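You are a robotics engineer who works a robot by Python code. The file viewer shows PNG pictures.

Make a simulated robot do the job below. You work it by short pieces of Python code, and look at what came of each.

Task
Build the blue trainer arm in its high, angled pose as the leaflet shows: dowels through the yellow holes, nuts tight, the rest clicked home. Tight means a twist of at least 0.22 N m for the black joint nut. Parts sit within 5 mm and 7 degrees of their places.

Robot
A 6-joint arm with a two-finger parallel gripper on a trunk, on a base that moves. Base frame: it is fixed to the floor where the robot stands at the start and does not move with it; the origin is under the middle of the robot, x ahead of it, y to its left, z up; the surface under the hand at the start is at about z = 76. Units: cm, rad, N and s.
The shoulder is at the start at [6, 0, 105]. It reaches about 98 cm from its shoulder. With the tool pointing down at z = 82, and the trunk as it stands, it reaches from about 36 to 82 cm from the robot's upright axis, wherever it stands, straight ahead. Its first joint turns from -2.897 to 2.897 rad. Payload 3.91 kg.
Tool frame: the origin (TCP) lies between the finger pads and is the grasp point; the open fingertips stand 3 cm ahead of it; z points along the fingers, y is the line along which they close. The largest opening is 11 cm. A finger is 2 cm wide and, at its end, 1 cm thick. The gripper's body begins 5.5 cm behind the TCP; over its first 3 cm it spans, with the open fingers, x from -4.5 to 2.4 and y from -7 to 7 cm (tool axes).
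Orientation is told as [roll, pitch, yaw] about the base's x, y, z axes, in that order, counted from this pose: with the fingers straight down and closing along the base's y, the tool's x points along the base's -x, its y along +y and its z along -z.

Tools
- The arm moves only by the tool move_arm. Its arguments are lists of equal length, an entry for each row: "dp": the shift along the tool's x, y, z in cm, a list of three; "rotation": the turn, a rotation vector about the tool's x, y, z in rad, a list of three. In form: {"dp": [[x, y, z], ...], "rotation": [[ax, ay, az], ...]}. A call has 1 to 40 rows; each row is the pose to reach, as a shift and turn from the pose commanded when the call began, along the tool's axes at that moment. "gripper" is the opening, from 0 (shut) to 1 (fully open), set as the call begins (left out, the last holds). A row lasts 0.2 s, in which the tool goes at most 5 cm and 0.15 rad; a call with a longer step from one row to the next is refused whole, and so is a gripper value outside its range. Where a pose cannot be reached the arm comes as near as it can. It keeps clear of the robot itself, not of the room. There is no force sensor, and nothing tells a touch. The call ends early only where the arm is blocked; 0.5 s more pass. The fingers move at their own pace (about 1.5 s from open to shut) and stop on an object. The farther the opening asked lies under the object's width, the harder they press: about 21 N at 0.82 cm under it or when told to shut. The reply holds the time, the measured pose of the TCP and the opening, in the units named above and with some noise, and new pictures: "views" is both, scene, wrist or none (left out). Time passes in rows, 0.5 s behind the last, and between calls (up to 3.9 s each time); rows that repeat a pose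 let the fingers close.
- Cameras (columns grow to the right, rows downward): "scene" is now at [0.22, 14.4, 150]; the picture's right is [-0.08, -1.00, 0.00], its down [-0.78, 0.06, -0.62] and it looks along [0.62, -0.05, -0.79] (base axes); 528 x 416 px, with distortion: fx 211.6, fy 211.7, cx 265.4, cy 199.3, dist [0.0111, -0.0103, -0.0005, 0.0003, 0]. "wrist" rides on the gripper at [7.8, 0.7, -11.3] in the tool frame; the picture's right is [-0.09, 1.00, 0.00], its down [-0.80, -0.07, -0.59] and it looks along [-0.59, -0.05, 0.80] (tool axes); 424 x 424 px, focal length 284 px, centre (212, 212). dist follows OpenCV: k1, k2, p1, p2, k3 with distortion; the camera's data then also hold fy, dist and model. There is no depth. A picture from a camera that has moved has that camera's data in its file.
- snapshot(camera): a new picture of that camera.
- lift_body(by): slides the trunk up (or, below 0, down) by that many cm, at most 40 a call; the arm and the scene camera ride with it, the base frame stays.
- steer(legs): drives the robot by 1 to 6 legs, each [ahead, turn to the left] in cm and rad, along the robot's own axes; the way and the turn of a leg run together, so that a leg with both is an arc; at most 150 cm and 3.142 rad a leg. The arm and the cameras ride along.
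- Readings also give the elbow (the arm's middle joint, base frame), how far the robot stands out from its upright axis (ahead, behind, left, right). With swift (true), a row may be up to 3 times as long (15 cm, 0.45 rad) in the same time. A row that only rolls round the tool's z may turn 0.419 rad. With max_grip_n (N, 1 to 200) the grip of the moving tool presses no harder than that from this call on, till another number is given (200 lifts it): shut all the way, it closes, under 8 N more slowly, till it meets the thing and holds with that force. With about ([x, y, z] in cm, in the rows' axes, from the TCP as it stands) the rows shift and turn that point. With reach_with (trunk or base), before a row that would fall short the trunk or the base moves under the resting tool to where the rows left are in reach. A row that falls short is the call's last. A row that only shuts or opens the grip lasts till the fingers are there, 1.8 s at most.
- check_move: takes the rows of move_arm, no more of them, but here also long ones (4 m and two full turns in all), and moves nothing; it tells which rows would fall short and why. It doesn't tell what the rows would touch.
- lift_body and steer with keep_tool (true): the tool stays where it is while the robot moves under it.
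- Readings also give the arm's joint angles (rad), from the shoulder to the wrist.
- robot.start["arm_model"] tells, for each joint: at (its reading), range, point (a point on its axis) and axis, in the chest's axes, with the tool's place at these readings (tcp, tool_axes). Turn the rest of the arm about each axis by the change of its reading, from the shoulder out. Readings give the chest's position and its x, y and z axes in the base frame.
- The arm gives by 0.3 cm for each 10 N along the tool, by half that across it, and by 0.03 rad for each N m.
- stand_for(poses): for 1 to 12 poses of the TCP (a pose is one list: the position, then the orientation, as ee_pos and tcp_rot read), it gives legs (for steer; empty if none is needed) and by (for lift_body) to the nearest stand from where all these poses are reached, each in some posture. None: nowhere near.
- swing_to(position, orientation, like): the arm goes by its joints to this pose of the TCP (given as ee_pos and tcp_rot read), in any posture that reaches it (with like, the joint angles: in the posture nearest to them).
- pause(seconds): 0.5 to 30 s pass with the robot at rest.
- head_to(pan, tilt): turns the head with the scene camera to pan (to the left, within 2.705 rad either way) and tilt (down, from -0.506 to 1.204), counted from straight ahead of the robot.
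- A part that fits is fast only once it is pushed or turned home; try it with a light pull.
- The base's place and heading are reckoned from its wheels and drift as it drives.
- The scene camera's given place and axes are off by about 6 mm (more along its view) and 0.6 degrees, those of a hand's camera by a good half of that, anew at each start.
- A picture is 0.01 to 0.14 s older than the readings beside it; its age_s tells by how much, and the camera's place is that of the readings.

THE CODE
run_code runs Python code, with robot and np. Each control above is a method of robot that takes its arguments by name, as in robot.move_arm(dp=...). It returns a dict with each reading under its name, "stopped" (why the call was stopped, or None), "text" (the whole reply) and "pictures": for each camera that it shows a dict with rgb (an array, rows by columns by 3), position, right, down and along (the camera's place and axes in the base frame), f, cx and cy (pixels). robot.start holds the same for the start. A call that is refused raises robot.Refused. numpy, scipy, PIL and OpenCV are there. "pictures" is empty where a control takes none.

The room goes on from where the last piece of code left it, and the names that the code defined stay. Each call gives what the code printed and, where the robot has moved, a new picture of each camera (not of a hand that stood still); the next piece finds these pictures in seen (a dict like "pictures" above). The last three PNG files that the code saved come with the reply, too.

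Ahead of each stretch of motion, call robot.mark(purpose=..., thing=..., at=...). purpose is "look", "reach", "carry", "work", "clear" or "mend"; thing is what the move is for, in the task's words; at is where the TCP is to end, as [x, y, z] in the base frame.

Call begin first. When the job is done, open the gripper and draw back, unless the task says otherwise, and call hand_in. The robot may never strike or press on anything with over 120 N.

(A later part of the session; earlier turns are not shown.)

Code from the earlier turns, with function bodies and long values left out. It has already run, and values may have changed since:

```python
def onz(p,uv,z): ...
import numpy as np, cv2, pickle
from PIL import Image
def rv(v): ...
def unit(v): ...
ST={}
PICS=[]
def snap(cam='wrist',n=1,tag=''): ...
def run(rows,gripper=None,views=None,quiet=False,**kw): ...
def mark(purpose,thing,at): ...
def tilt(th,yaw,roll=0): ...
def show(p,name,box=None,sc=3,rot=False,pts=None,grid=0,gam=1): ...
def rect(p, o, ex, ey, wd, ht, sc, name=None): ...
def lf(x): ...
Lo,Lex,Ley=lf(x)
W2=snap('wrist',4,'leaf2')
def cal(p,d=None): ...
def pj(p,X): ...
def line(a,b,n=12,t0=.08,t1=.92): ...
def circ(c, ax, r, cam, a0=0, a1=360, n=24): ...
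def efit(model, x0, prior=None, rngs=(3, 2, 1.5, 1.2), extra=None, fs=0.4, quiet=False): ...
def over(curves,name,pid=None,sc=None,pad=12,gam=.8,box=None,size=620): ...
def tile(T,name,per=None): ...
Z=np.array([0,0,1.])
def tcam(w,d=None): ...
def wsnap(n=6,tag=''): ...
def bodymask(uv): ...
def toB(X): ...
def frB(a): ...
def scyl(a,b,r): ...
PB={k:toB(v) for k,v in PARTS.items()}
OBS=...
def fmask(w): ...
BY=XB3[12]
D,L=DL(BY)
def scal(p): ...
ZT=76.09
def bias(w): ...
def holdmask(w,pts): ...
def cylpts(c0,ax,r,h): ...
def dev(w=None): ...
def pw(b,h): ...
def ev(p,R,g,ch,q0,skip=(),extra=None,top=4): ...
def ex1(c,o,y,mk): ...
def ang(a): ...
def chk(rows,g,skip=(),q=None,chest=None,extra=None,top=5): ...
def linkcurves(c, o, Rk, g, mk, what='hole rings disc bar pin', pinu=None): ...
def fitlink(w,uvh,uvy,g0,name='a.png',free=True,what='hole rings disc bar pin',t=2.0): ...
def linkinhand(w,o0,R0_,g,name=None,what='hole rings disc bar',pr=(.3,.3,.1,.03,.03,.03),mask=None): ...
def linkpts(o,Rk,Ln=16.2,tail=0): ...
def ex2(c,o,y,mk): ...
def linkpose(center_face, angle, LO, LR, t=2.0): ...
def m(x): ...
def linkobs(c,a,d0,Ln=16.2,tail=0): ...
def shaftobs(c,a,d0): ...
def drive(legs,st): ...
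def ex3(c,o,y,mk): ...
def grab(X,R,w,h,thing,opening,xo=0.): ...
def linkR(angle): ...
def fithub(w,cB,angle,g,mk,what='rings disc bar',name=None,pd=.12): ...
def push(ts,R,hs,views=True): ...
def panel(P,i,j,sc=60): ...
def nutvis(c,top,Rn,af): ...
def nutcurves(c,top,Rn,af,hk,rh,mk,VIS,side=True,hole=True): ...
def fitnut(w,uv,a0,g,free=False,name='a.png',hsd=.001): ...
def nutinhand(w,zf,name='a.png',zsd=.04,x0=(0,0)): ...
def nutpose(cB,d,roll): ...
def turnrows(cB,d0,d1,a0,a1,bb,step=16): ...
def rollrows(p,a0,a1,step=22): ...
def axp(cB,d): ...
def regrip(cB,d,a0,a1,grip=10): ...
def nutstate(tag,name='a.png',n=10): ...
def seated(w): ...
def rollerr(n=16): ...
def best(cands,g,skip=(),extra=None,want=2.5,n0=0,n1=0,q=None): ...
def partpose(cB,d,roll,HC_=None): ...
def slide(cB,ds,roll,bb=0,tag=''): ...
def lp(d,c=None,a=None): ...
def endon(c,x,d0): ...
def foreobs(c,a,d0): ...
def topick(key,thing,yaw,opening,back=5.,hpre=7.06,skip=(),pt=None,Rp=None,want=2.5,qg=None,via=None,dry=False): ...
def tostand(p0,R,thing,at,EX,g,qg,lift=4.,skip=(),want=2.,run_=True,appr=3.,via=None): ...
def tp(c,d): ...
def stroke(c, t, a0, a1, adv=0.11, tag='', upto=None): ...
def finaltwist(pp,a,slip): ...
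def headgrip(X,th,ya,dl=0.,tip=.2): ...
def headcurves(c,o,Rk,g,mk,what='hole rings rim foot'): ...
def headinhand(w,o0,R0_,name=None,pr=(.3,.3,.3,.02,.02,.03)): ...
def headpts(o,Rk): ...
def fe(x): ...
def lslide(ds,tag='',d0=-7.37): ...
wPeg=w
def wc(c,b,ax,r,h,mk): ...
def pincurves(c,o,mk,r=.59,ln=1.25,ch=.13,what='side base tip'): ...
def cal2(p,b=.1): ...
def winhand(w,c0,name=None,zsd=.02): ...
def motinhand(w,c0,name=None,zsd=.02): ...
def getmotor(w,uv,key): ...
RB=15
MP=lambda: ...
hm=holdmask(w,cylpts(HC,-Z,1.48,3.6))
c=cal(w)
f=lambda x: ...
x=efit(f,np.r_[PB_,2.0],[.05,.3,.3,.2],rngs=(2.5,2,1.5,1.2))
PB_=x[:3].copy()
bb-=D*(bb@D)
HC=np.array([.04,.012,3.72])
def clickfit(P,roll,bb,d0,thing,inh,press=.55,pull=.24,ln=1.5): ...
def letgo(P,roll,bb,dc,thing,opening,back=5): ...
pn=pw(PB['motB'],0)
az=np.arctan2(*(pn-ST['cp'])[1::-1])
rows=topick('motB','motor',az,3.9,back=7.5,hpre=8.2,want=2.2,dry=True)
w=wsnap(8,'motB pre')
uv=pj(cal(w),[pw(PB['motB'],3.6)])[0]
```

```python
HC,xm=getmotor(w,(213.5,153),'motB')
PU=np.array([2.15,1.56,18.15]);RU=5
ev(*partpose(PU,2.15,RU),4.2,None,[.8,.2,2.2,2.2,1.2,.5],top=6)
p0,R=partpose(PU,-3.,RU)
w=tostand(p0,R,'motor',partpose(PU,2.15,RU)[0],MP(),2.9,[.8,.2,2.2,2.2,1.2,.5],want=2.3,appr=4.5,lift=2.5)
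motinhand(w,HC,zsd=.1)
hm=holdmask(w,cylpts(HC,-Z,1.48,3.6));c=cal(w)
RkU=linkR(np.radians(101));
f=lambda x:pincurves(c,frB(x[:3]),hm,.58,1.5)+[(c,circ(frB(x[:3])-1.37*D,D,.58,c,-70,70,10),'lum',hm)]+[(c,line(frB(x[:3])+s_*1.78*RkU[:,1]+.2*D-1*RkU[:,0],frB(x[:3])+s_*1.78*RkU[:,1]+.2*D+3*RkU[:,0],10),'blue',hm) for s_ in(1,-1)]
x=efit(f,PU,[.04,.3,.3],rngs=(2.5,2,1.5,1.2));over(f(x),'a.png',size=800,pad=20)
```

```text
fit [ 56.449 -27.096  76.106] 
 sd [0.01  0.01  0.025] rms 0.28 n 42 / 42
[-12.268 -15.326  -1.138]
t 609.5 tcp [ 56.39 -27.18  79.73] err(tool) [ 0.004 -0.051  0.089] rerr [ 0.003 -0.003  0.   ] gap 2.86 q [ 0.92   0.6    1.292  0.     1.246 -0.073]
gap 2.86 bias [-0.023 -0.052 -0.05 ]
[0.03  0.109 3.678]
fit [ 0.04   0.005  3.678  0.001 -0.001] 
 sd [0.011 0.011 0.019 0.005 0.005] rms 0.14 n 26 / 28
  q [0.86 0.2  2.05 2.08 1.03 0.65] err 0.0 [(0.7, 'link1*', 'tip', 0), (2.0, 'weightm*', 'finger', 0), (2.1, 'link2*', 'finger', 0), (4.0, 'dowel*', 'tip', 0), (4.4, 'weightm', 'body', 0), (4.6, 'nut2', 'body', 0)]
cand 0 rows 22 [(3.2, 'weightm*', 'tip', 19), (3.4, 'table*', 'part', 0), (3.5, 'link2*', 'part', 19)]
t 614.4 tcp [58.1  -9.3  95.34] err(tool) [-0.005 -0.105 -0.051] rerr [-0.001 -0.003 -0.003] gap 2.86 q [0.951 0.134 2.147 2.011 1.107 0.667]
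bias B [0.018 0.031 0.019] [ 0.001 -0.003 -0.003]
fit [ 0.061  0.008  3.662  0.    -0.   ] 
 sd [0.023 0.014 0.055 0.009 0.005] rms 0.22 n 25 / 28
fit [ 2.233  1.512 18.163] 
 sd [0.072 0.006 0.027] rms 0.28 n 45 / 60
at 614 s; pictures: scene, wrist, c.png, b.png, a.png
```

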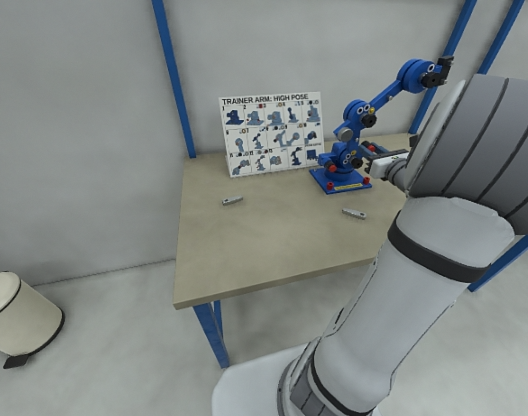

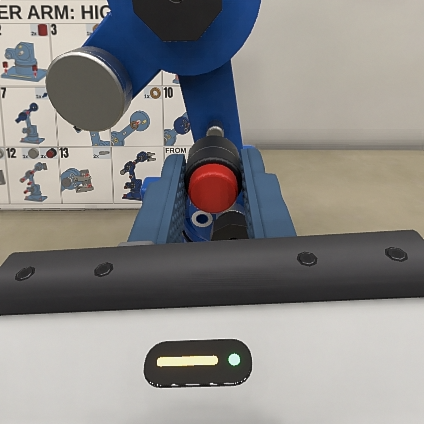

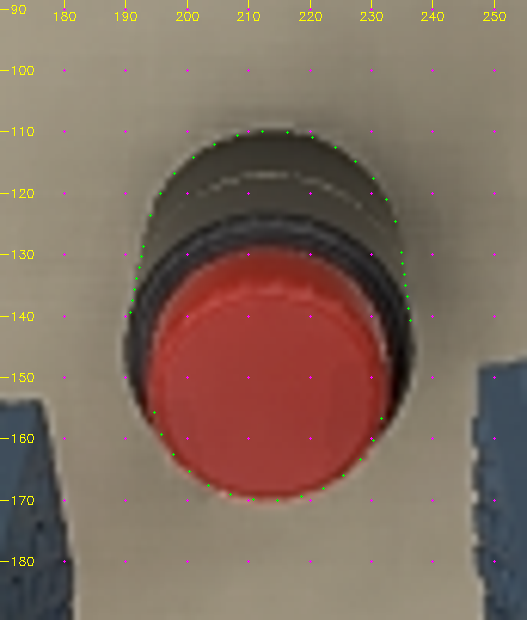

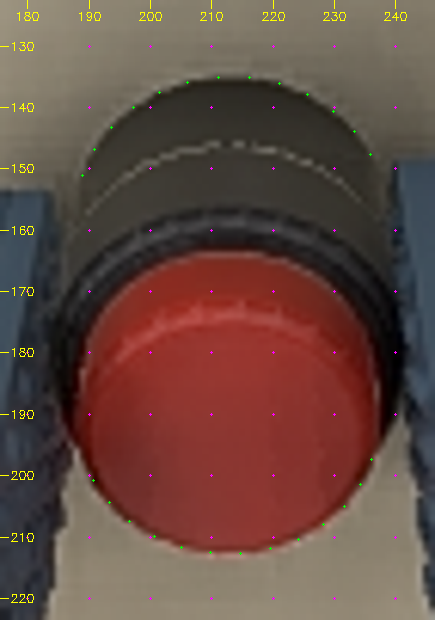

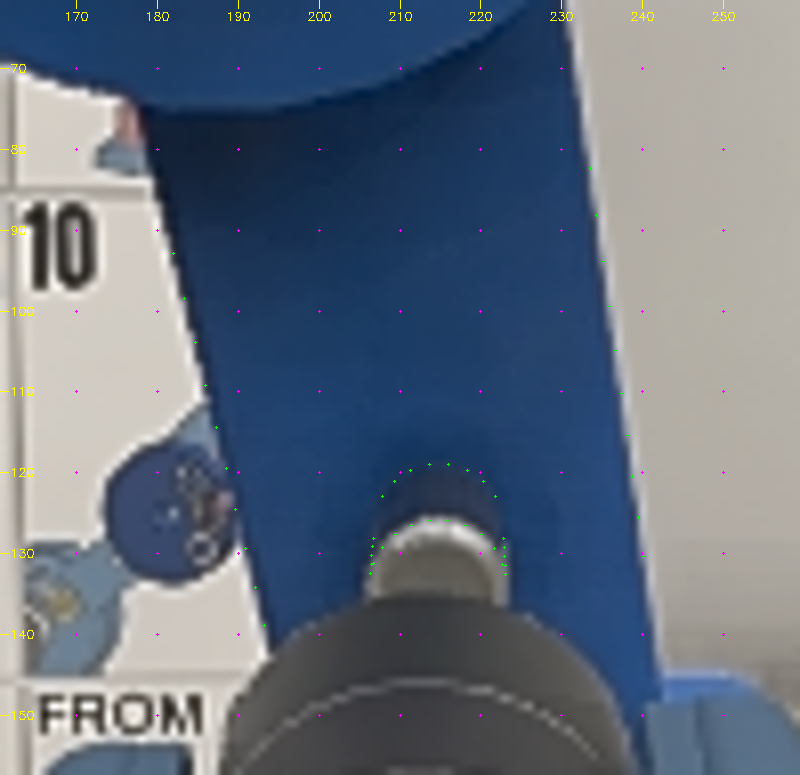

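```python
PU=np.array([2.17,1.52,18.18]);bb=-.6*bias(w);bb-=D*(bb@D);HC=np.array([.045,.006,3.68])
def capfit(w):
    c=tcam(w);f=lambda x:[(c,circ(np.array([x[0],x[1],x[2]-3.6]),-Z,1.147,c,95,265,16),'red',bodymask),(c,circ(np.array([x[0],x[1],x[2]-2.7]),-Z,1.147,c,-70,70,12),'red',bodymask)]
    x=efit(f,HC,[.03,.1,.3],quiet=True);print('  cap',x);return x
capfit(w)
w=clickfit(PU,RU,bb,-3.,'motor',capfit,press=.6)
show(w,'a.png',(130,70,300,240),5,gam=.7)
```

```text
cap [0.059 0.007 3.664]
give [-0.019 -0.002  0.038] rot [ 0.001 -0.006 -0.002] face [ 1.559  1.504 18.127] gap 2.86
  cap [0.066 0.011 3.637]
give [-0.059 -0.041 -0.49 ] rot [ 0.003 -0.004 -0.003] face [ 2.181  1.545 18.09 ] gap 2.86
  cap [0.07  0.012 3.628]
give [-0.077 -0.032  0.2  ] rot [ 0.002 -0.004 -0.003] face [ 2.141  1.532 18.074] gap 2.86
  cap [0.069 0.012 3.629]
at 618 s; pictures: scene, wrist, a.png
```

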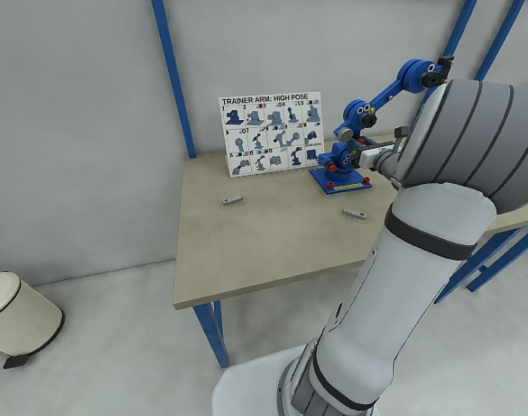

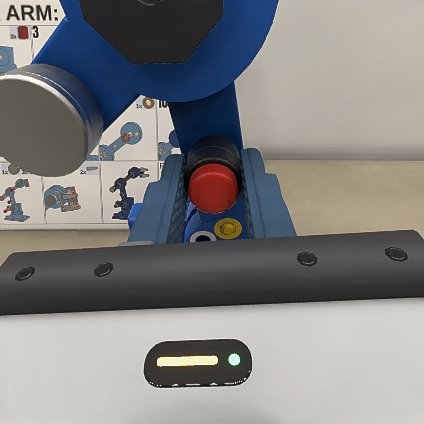

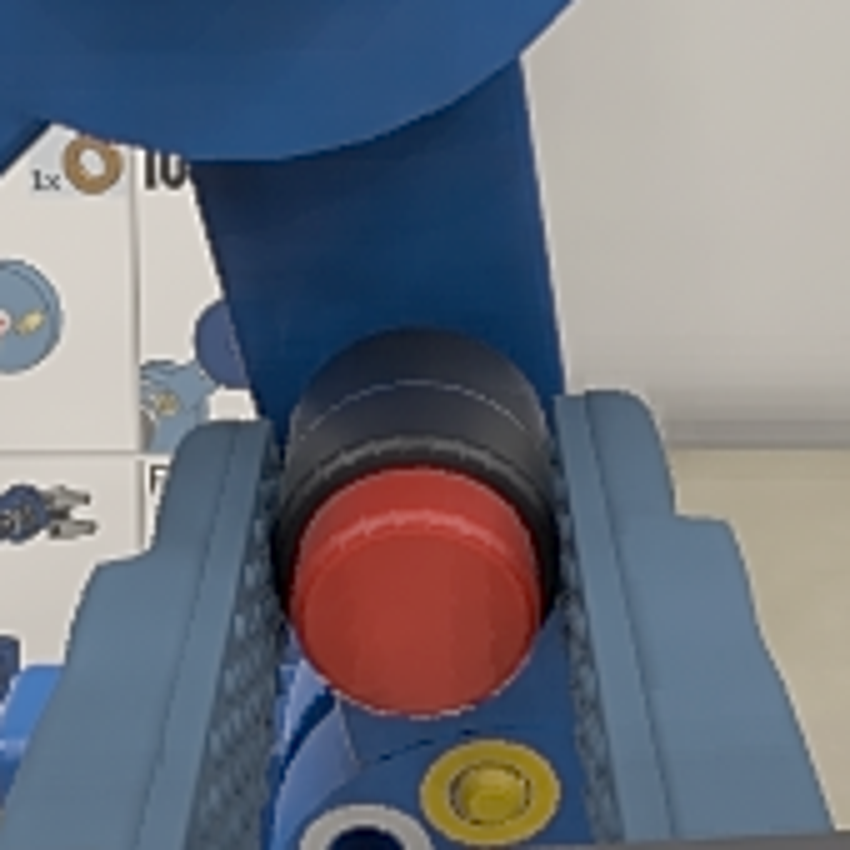

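```python
w=letgo(PU,RU,bb,2.15,'motor',4.2)
OBS['mot2']=scyl([-1.45,*PU[1:]],[2.15,*PU[1:]],1.48)
s=scal(snap('scene',6));PB['motC']=[-12,-24.5,0]
pn=pw(PB['motC'],0);az=np.arctan2(*(pn-ST['cp'])[1::-1])
rows=topick('motC','motor',az,4.2,back=7.,hpre=8.2,want=2.4,dry=True);ok,c_=chk(rows,4.2,top=5);assert ok and c_>.4
mark('reach','motor',rows[-1][0]);run(rows);w=wsnap(8,'motC pre')
uv=pj(cal(w),[pw(PB['motC'],3.6)])[0];print(uv)
show(w,'a.png',(uv[0]-60,uv[1]-60,uv[0]+60,uv[1]+60),5,gam=.7,grid=10)
```

```text
cand 0 rows 22 [(5.0, 'headm', 'arm', 17), (5.1, 'table*', 'tip', 18), (5.4, 'mot2*', 'tip', 0)]
n 22 err 0.0 q [ 1.    0.86  0.71 -0.    1.57 -0.07] step [0.08 0.06 0.11 0.13 0.06 0.05] marg 0.4 4 minJ6 1.03 
    [(0.6, 'mot2*', 'tip', 0), (1.6, 'motC*', 'tip', 21), (1.8, 'link1*', 'tip', 0), (2.0, 'weightm*', 'finger', 0), (2.6, 'link2*', 'tip', 0)]
t 624.4 tcp [ 58.92 -35.95  84.22] err(tool) [-0.119  0.145  0.07 ] rerr [0.001 0.006 0.003] gap 4.21 q [ 0.995  0.869  0.688  0.     1.59  -0.065]
[211.96  152.336]
at 624 s; pictures: scene, wrist, a.png
```

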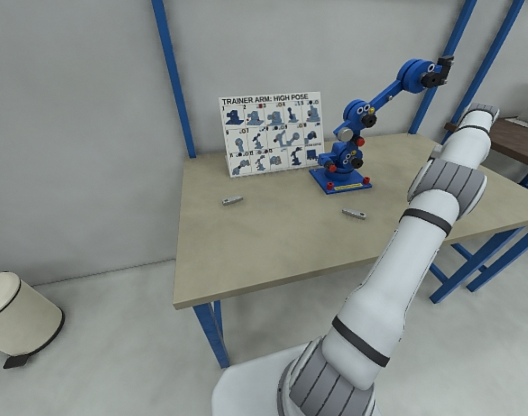

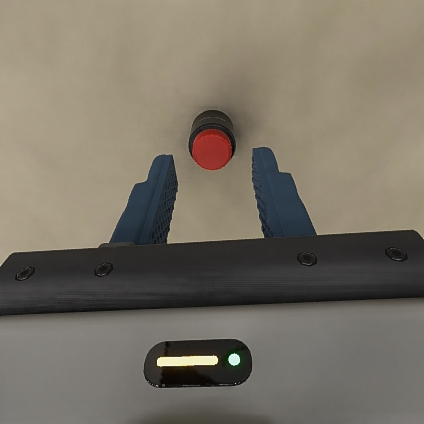

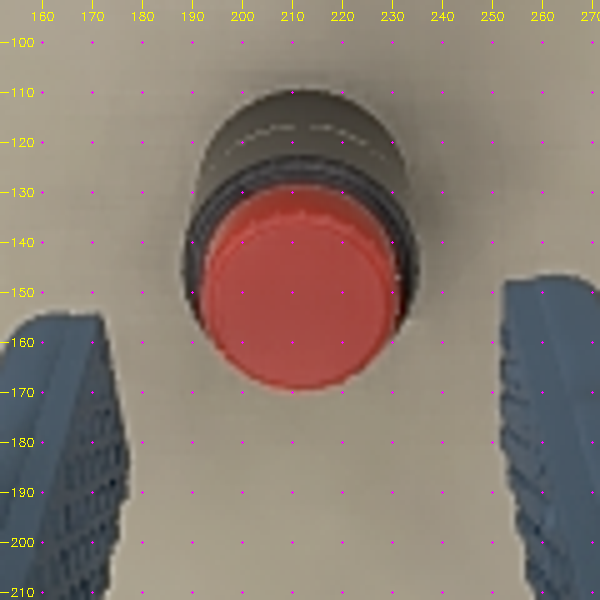

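```python
HC,xm=getmotor(w,(211.5,152),'motC')
PF=np.array([-.55,-3.0,31.13]);RF=-25
ev(*partpose(PF,-.55,RF),4.2,None,[1,.1,1.8,1.8,1.1,1.6],top=6)
p0,R=partpose(PF,-5.7,RF)
w=tostand(p0,R,'motor',partpose(PF,-.55,RF)[0],MP(),2.9,[1,.1,1.8,1.8,1.1,1.6],want=2.3,appr=4.5,lift=3)
motinhand(w,HC,zsd=.1)
hm=holdmask(w,cylpts(HC,-Z,1.48,3.6));c=cal(w)
RkU=linkR(np.radians(40.3));
f=lambda x:pincurves(c,frB(x[:3]),hm,.58,1.5)+[(c,circ(frB(x[:3])-1.37*D,D,.58,c,-70,70,10),'lum',hm)]+[(c,line(frB(x[:3])+s_*1.49*RkU[:,1]+.2*D-1*RkU[:,0],frB(x[:3])+s_*1.49*RkU[:,1]+.2*D+2.3*RkU[:,0],10),'blue',hm) for s_ in(1,-1)]
x=efit(f,PF,[.04,.3,.3],rngs=(2.5,2,1.5,1.2));over(f(x),'a.png',size=800,pad=20)
```

```text
fit [ 58.724 -36.025  76.109] 
 sd [0.01  0.011 0.027] rms 0.32 n 42 / 42
[-12.021 -24.537  -1.135]
t 626.7 tcp [ 58.64 -35.95  79.81] err(tool) [0.031 0.054 0.021] rerr [ 0.    -0.005 -0.003] gap 2.92 q [ 0.997  0.841  0.859  0.     1.436 -0.075]
gap 2.92 bias [ 0.034  0.09  -0.021]
[-0.087 -0.038  3.72 ]
fit [ 0.037  0.005  3.72   0.001 -0.002] 
 sd [0.011 0.011 0.019 0.005 0.005] rms 0.12 n 26 / 28
  q [0.97 0.12 1.78 1.79 1.   1.61] err 0.0 [(0.6, 'link2*', 'tip', 0), (2.5, 'headm*', 'tip', 0), (3.3, 'shaft2*', 'tip', 0), (4.1, 'link1*', 'tip', 0), (4.1, 'nut3', 'body', 0), (4.3, 'nut2*', 'tip', 0)]
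cand 0 rows 25 [(3.5, 'headm*', 'part', 22), (3.8, 'link2*', 'part', 22), (4.4, 'nut3*', 'tip', 22)]
t 632.1 tcp [ 56.6  -14.36 108.32] err(tool) [-0.038 -0.029  0.111] rerr [ 0.008 -0.001  0.   ] gap 2.92 q [1.07  0.058 1.859 1.758 1.1   1.616]
bias B [ 0.079 -0.052 -0.049] [ 0.006 -0.     0.001]
fit [ 0.048 -0.003  3.727  0.002 -0.001] 
 sd [0.022 0.012 0.056 0.009 0.005] rms 0.21 n 26 / 28
fit [-0.554 -3.027 31.128] 
 sd [0.037 0.011 0.013] rms 0.37 n 46 / 60
at 632 s; pictures: scene, wrist, c.png, b.png, a.png
```

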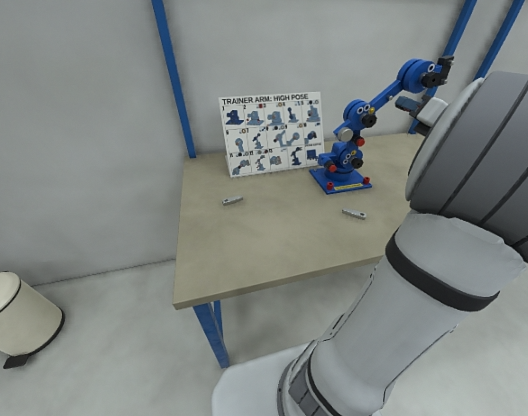

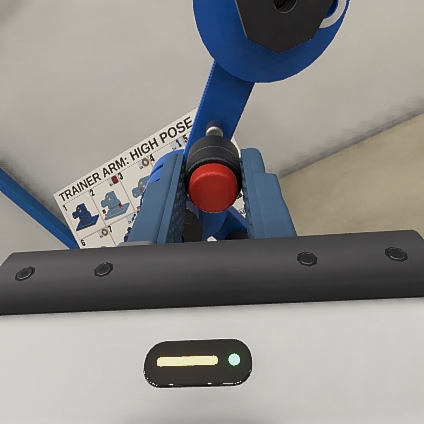

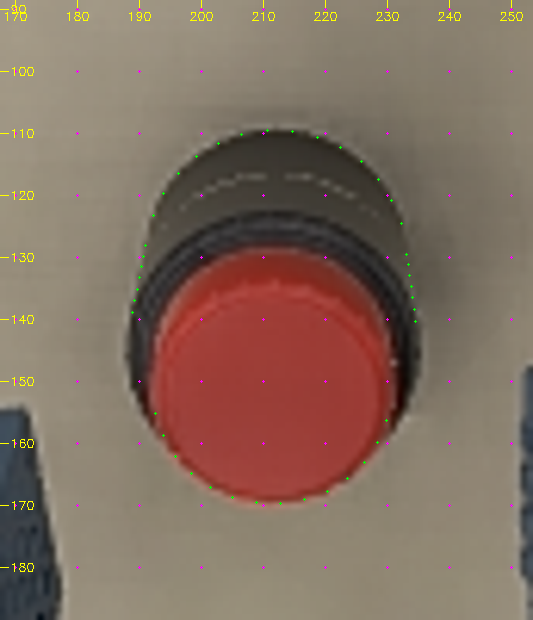

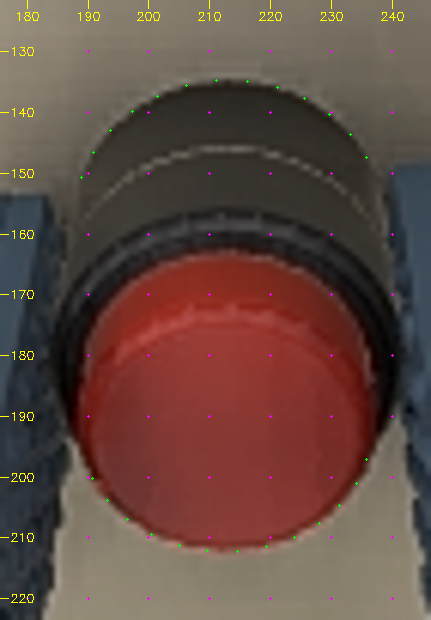

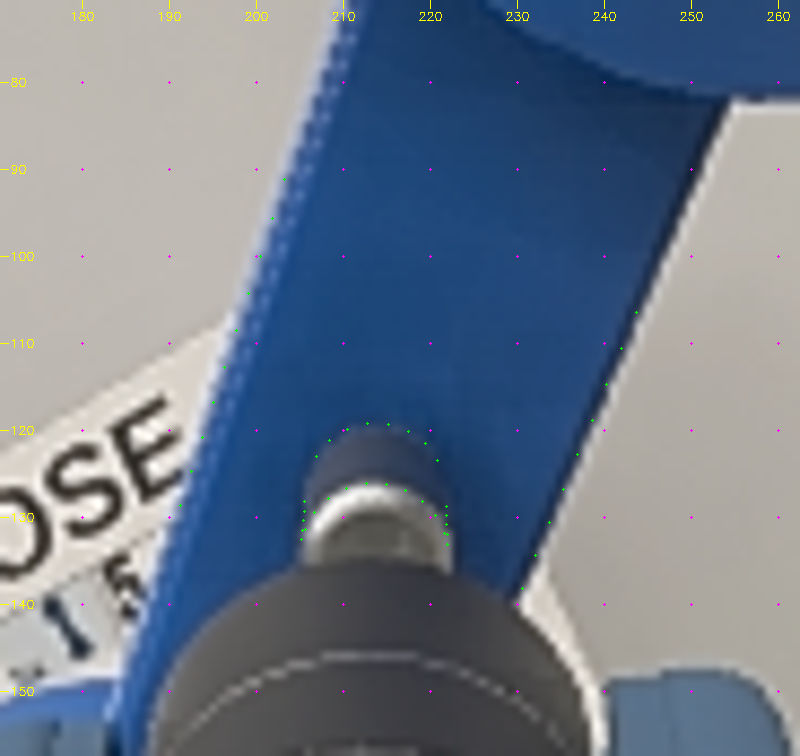

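```python
PF=np.array([-.58,-3.03,31.13]);bb=-.6*bias(w);bb-=D*(bb@D);HC=np.array([.04,.003,3.72])
w=clickfit(PF,RF,bb,-5.7,'motor',capfit,press=.6,pull=.27);wm3=w
T=[]
for tag in('nutB pre','washB pre','ringB pre'):
    p=[q for q in PICS if q['tag']==tag][0];o=pw([5.5,47.5],1.2)
    T.append(rect(cal(p),o,-L,-D,10,6,70))
tile(T,'a.png',1)
a1=rect(W2,Lo+Lex*16.2+Ley*17.6,Lex,Ley,16.6,9.2,70);Image.fromarray(a1).save('b.png')
```

```text
give [-0.065  0.073  0.08 ] rot [-0.001  0.002  0.   ] face [-1.15  -3.046 31.075] gap 2.92
  cap [ 0.046 -0.005  3.72 ]
give [-0.038  0.056 -0.57 ] rot [0.001 0.001 0.002] face [-0.65  -3.032 31.103] gap 2.92
  cap [ 0.054 -0.006  3.726]
give [-0.017  0.082  0.205] rot [-0.     0.003  0.002] face [-0.715 -3.07  31.117] gap 2.92
  cap [ 0.054 -0.005  3.731]
at 636 s; pictures: scene, wrist, a.png, b.png
```

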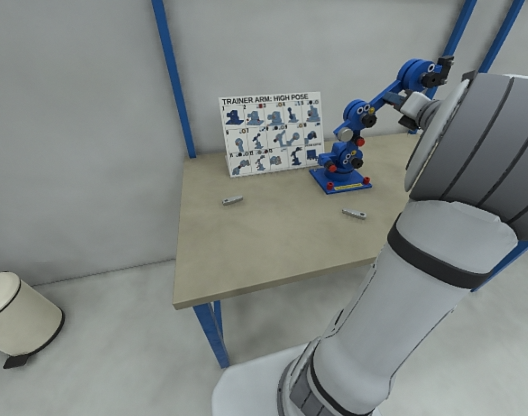

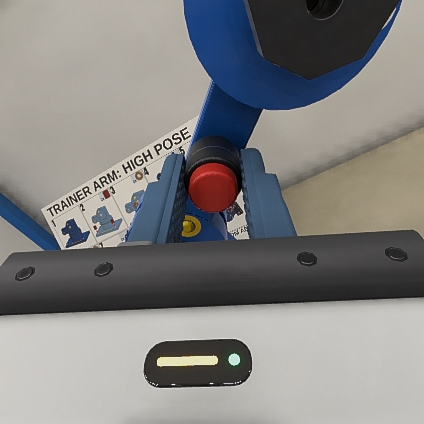

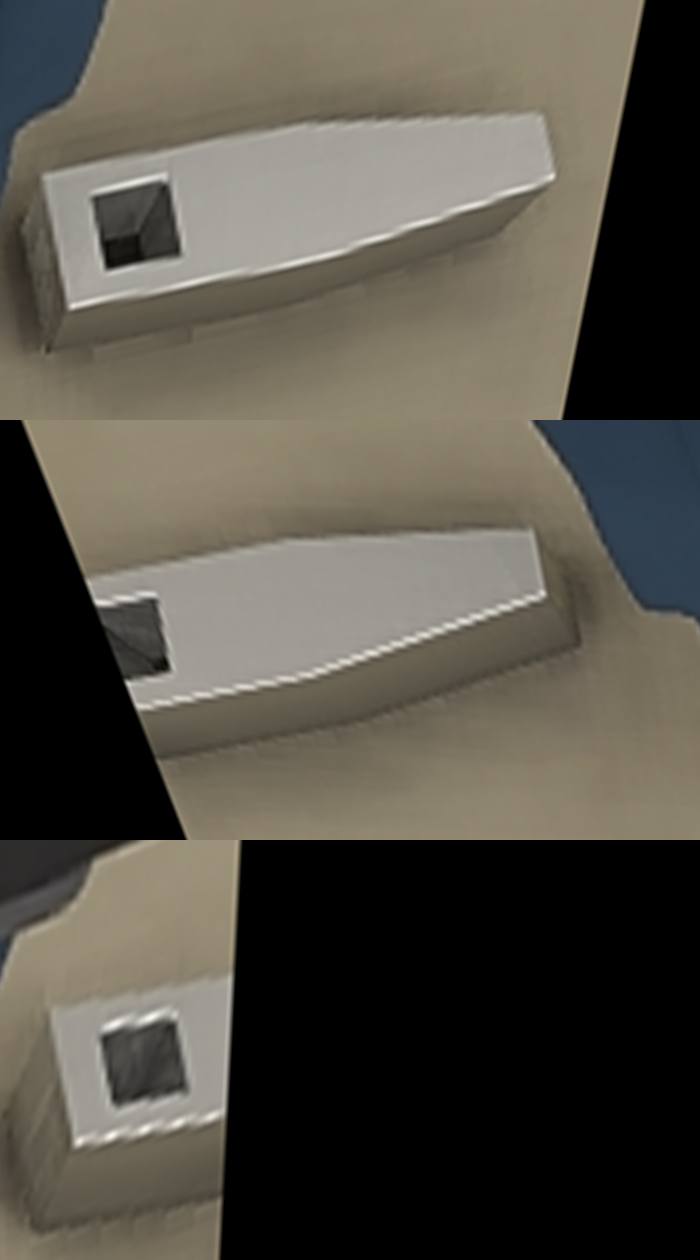

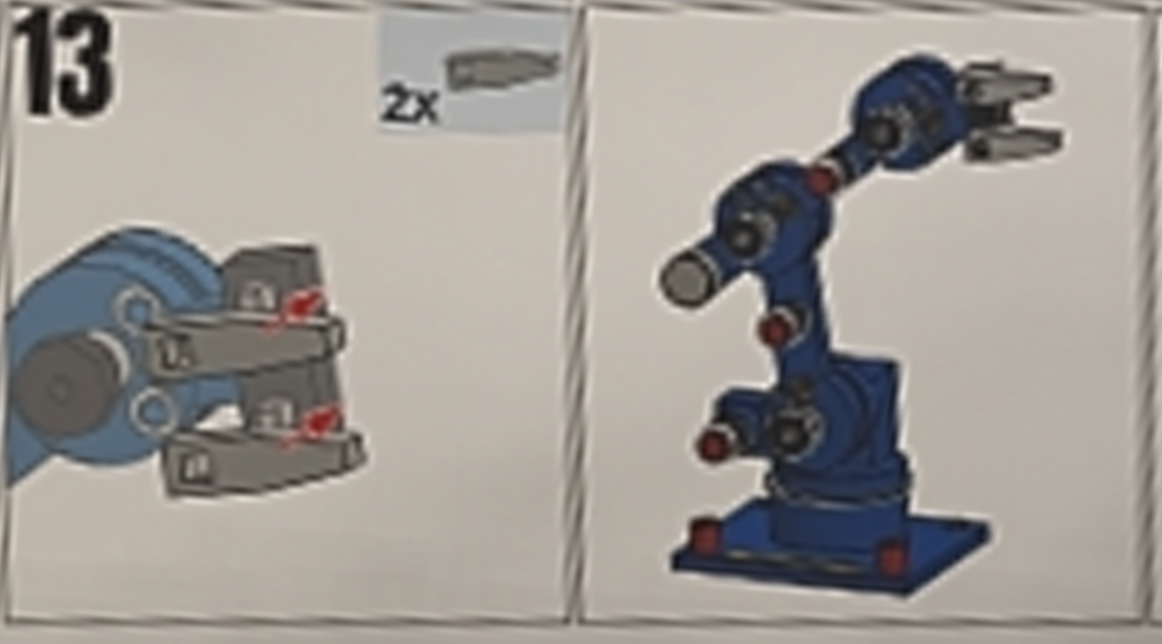

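```python
w=slide(PF,[-1.02],RF,bb,'motor pull2');capfit(w)
ids=[p['id'] for p in PICS if p['tag'] in('n3 pull','n3 touch','n3 s4','n3 twist')]+[wPeg['id']];print(ids)
JH=np.array([-3.47,-9.11,36.29]);AHd=9.15
def pegc(s_):return JH+6.8*ang(AHd)+s_*2.23*ang(AHd+90)
def sq(o,Rk,a,sidesel=range(4),n=6):
    u,v,_=Rk.T;V=[o+a/2*(su*u+sv*v) for su,sv in((1,-1),(1,1),(-1,1),(-1,-1),(1,-1))];return [line(V[i],V[i+1],n,.18,.82) for i in sidesel]
T=[]
for i in ids:
    c=cal2(PICS[i])
    for s_ in(1,-1):
        o=frB(pegc(s_));u=pj(c,[o-.7*D])[0]
        if 0<u[0]<424 and 0<u[1]<230:
            Rk=linkR(np.radians(AHd));T.append(show(c,None,(*(u-30),*(u+30)),6,pts=np.vstack([pj(c,k) for k in sq(o,Rk,1.05)+sq(o-1.3*D,Rk,1.05)]),gam=.7))
tile(T,'a.png',3)
```

```text
give [-0.027  0.014  0.355] rot [0.    0.003 0.001] face [-0.665 -3.003 31.138] gap 2.92
  cap [ 0.058 -0.006  3.722]
[157, 159, 162, 167, 151]
at 636 s; pictures: scene, wrist, a.png
```

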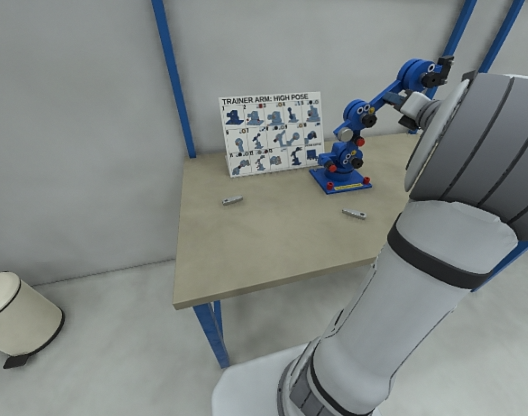

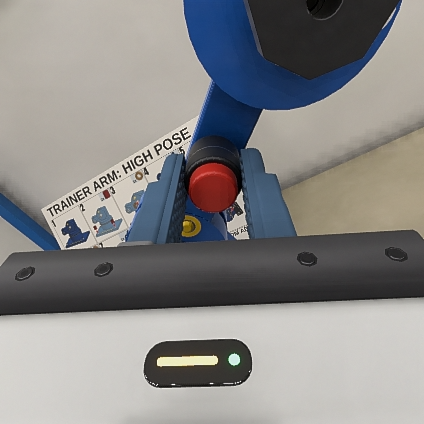

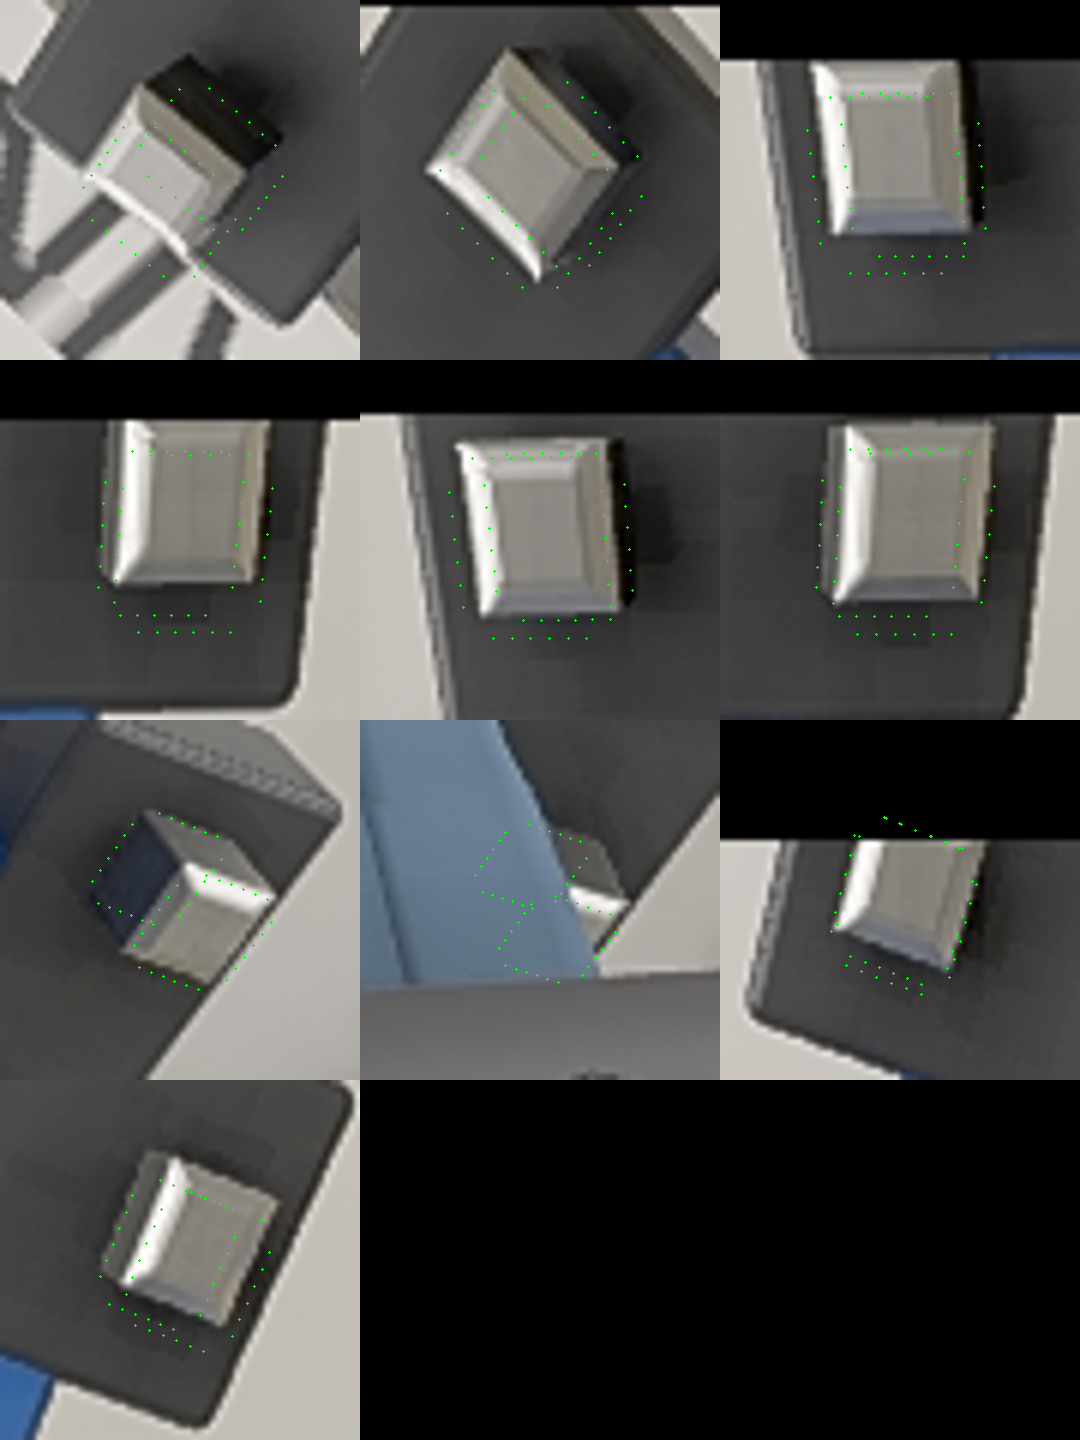

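```python
def pegcurves(c,o,Rk,a,ln,mk=None,base=True):
    out=[(c,k,'lum',mk) for k in sq(o-ln*D,Rk,a)]
    if base:
        u,v,_=Rk.T
        for i,nn in enumerate((u,v,-u,-v)):
            if base is True and nn@unit(c['position']-o)>.3 or base is not True and i in base:out+=[(c,k,'lum',mk) for k in sq(o,Rk,a,[i])]
    return out
def fp(x):
    out=[];Rk=linkR(np.radians(x[2]))
    for i,ss,bs in((157,(-1,1),False),(162,(1,-1),False),(167,(1,),(1,2)),(151,(-1,),False)):
        for s_ in ss:out+=pegcurves(cal2(PICS[i],x[8]),frB(np.r_[x[5],x[6],x[7]]+x[0]*ang(x[2])+s_*x[1]*ang(x[2]+90)),Rk,x[3],x[4],None,bs)
    return out
x=efit(fp,[6.98,2.23,9.15,1.03,1.1,*JH,.08],[.3,.2,.3,.1,.3,.05,.03,.03,.03],rngs=(2.5,2,1.5,1.2));over(fp(x),'b.png',size=450);PG=x
w=letgo(PF,RF,bb,-.67,'motor',4.2);OBS['mot3']=scyl([-4.3,*PF[1:]],[-.65,*PF[1:]],1.48)
hB=np.array(PB['jawA']);uB=unit(np.r_[(np.array(PB['jawAtip'])-hB)[:2],0]);yaw=BY+np.arctan2(uB[1],uB[0])
w=topick('jawA','grey jaw',yaw,4.2,back=7.,hpre=6.6,pt=hB+.2*uB,want=2.2)
show(w,'a.png',(140,80,290,250),5,grid=10,gam=.8)
```

```text
fit [ 6.902  2.208  9.743  1.008  1.102 -3.407 -9.114 36.175  0.037] 
 sd [0.041 0.008 0.083 0.006 0.037 0.063 0.03  0.012 0.029] rms 0.46 n 147 / 156
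cand 0 rows 38 [(3.5, 'nut2', 'arm', 34), (3.5, 'table*', 'tip', 34), (4.6, 'mot3*', 'tip', 0)]
t 645.7 tcp [50.   -8.89 82.76] err(tool) [ 0.079  0.052 -0.07 ] rerr [-0.004  0.003 -0.001] gap 4.2 q [ 0.698  0.206  1.817 -0.003  1.122 -1.62 ]
at 646 s; pictures: scene, wrist, b.png, a.png
```

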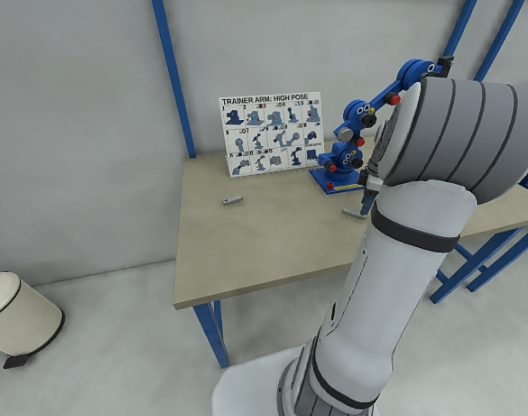

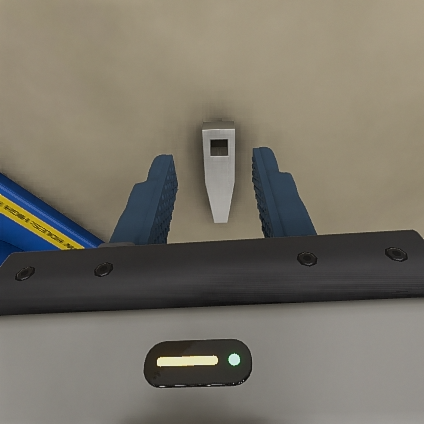

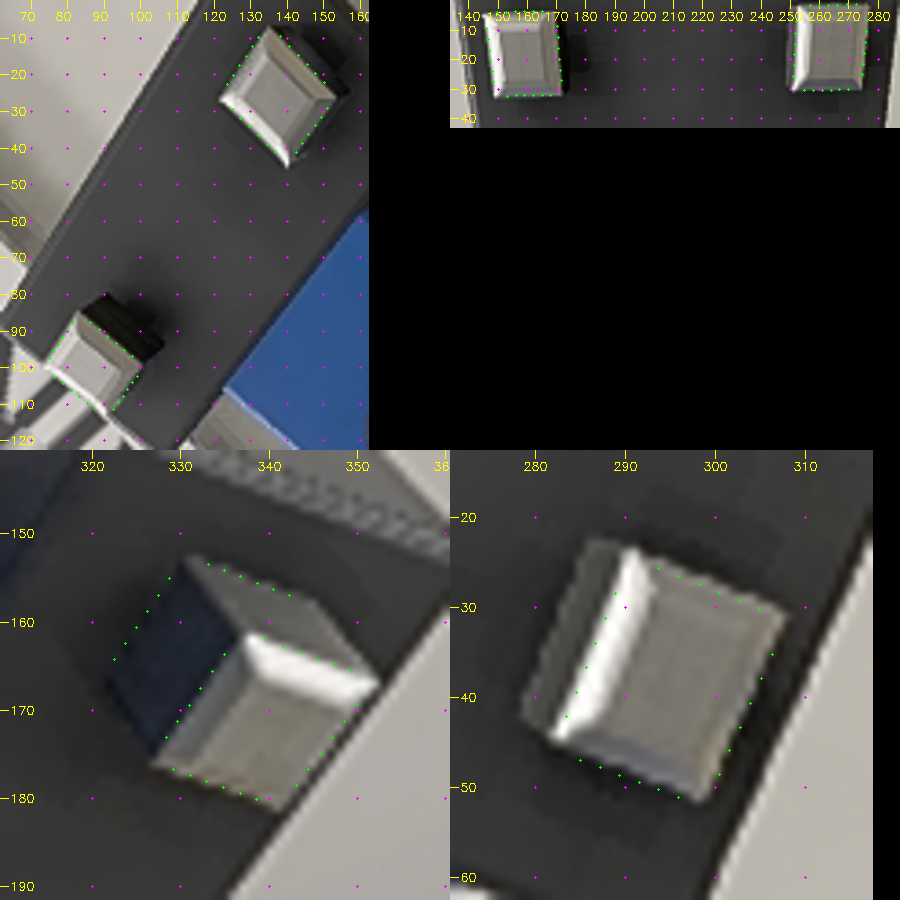

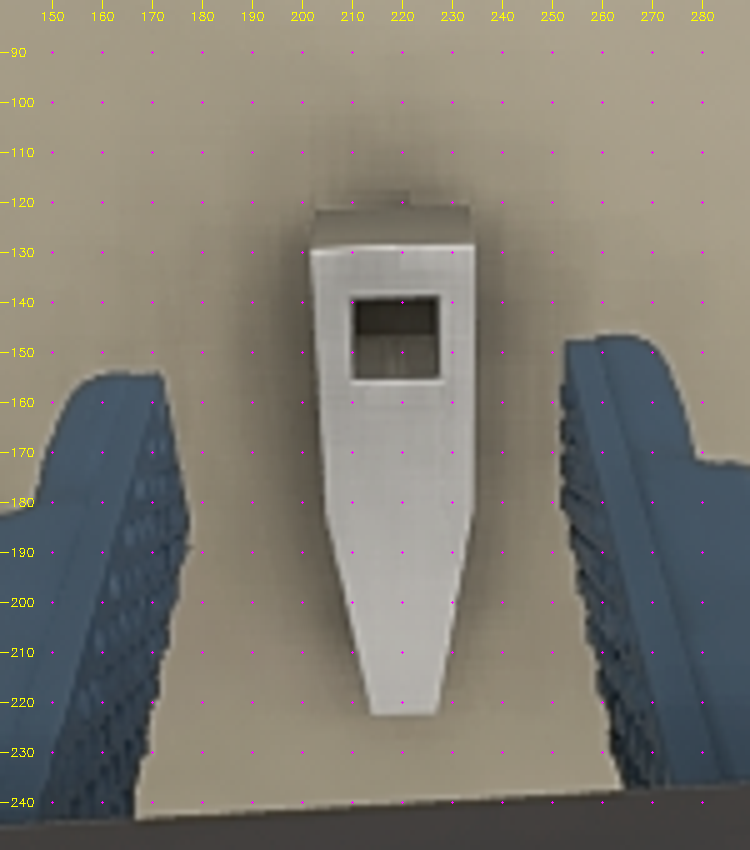

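```python
def jawcurves(c,o,Rk,g,mk,what='hole butt side taper tip foot'):
    a,e,hw,k,Lt,ht,t=g;u,v,n=Rk.T;P=lambda x,y,z=0:o+x*u+y*v+z*n;out=[]
    if 'hole' in what:out+=[(c,q,'lum',mk) for q in sq(o,Rk,a)]
    if 'butt' in what:out.append((c,line(P(-e,-hw),P(-e,hw),8,.15,.85),'lum',mk))
    if 'foot' in what:out.append((c,line(P(-e,-hw,-t),P(-e,hw,-t),8,.15,.85),'rgb',mk))
    for s_ in(1,-1):
        if 'side' in what:out.append((c,line(P(-e,s_*hw),P(k,s_*hw),12),'rgb',mk))
        if 'taper' in what:out.append((c,line(P(k,s_*hw),P(Lt,s_*ht),10),'rgb',mk))
    if 'tip' in what:out.append((c,line(P(Lt,-ht),P(Lt,ht),5,.2,.8),'rgb',mk))
    return out
def fitjaw(w,uv,uvt,g,free,name='a.png'):
    c=cal(w);mk=fmask(w);h=onz(c,uv,ZT+g[6]);y=onz(c,uvt,ZT+g[6]);a0=np.arctan2(*(y-h)[1::-1])
    f=lambda x:jawcurves(c,np.r_[x[:2],ZT+x[9]],rv([0,0,x[2]]),x[3:],mk)
    x=efit(f,np.r_[h[:2],a0,g],[1,1,.1]+([.2,.3,.2,.5,.5,.2,.3] if free else [1e-4]*7),rngs=(3,2,1.5,1.2))
    if name:over(f(x),name,size=700)
    return x
wj=w;xj=fitjaw(w,(218.7,147.3),(220.3,222.3),[1.1,1.2,1.,2.6,6.,.5,1.4],True);JG=xj[3:].copy();print(toB(np.r_[xj[:2],ZT]),xj[2]-BY,yaw-BY)
```

```text
fit [49.728 -8.833  1.103  1.1    1.204  0.992  2.504  6.007  0.482  1.332] 
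 sd [0.01  0.019 0.002 0.011 0.014 0.006 0.1   0.024 0.015 0.043] rms 0.19 n 89 / 89
[-14.791   3.97   -1.154] 0.8805224434683606 0.9316157936982018
at 646 s; pictures: a.png
```

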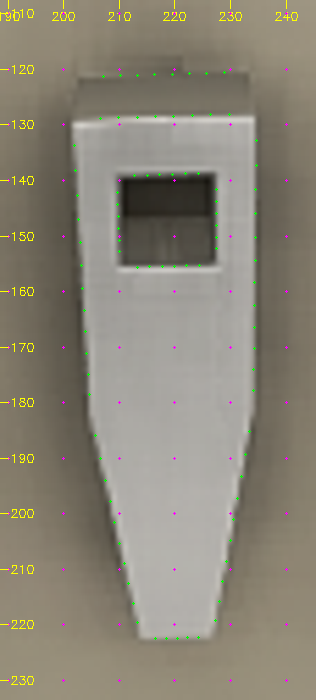

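```python
JG[6]=1.36
def jawinhand(w,o0,R0_,name=None,pr=(.3,.3,.03,.005,.005,.05)):
    c=tcam(w);mk=fmask(w);f=lambda x:jawcurves(c,x[:3],rv(x[3:6])@R0_,JG,lambda uv:bodymask(uv),'hole butt taper foot')
    x=efit(f,np.r_[o0,0,0,0],pr,rngs=(3,2,1.5,1.2))
    if name:over(f(x),name,size=600)
    return x[:3],rv(x[3:6])@R0_
def getjaw(w,xj,key):
    Rk=rv([0,0,xj[2]]);X=np.r_[xj[:2],ZT]
    w2,c0=grab(X+.25*Rk[:,0],tilt(0,xj[2]),w,3.17,'grey jaw',3.6);assert 1.8<ST['gap']<2.05
    o0=w2['Rt'].T@(X+JG[6]*Z-w2['P']);o0[1]=0;print(o0);OBS.pop(key);return jawinhand(w2,o0,np.diag([-1.,1,-1]),'b.png')
LO,LR=getjaw(wj,xj,'jawA')
def pegB(s_):return np.r_[PG[5:8]]+PG[0]*ang(PG[2])+s_*PG[1]*ang(PG[2]+90)
AJ=9.4
def jp(c,d):return linkpose(frB([d,c[1],c[2]]),np.radians(AJ),LO,LR,t=JG[6])
def jawpts():return np.array([[*(LO+LR@[a,b,-h]),0] for a in(-1.2,1,2.5,4,6) for b in(-1,1) for h in(0,1.36)])
PK=pegB(1);print(PK);p0,R=jp(PK,PK[0]-4.7)
ev(*jp(PK,PK[0]),3.,None,[1.2,.3,1.3,1.6,1.1,-.2],top=4)
w=tostand(p0,R,'grey jaw',jp(PK,PK[0])[0],jawpts(),1.95,[1.2,.3,1.3,1.6,1.1,-.2],want=2.3,appr=3,lift=2.5)
LO,LR=jawinhand(w,LO,LR);c=cal(w);hm=holdmask(w,jawpts()[:,:3])
f=lambda x:pegcurves(c,frB(x[:3]),linkR(np.radians(x[3])),1.008,1.1,hm,(2,))
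over(f(np.r_[PK,AJ]),'a.png',pad=45,size=900)
```

```text
t 648.0 tcp [49.79 -8.52 79.14] err(tool) [-0.007  0.066  0.102] rerr [ 0.001  0.    -0.005] gap 1.94 q [ 0.695  0.229  1.887  0.     1.025 -1.569]
gap 1.94 bias [-0.026  0.011 -0.074]
[0.299 0.    1.718]
fit [ 0.29  -0.002  1.789 -0.    -0.002  0.001] 
 sd [0.023 0.007 0.047 0.005 0.004 0.003] rms 0.2 n 52 / 60
[ -3.407 -15.543  39.519]
  q [ 1.14  0.36  1.23  1.58  1.13 -0.18] err 0.0 [(0.1, 'headm*', 'tip', 0), (3.1, 'shaft3*', 'tip', 0), (3.7, 'link2*', 'tip', 0), (4.2, 'nut3*', 'tip', 0)]
cand 0 rows 24 [(3.4, 'headm*', 'part', 21), (4.0, 'nut3*', 'part', 21), (4.5, 'table*', 'part', 0)]
t 653.2 tcp [ 57.57 -27.22 116.67] err(tool) [ 0.159 -0.119  0.053] rerr [-0.005 -0.001  0.002] gap 1.94 q [ 1.216  0.309  1.302  1.59   1.208 -0.208]
bias B [ 0.09  0.06 -0.01] [-0.003 -0.001  0.002]
fit [ 0.271  0.006  1.781 -0.    -0.     0.002] 
 sd [0.014 0.008 0.028 0.005 0.004 0.003] rms 0.39 n 51 / 60
at 653 s; pictures: scene, wrist, b.png, a.png
```

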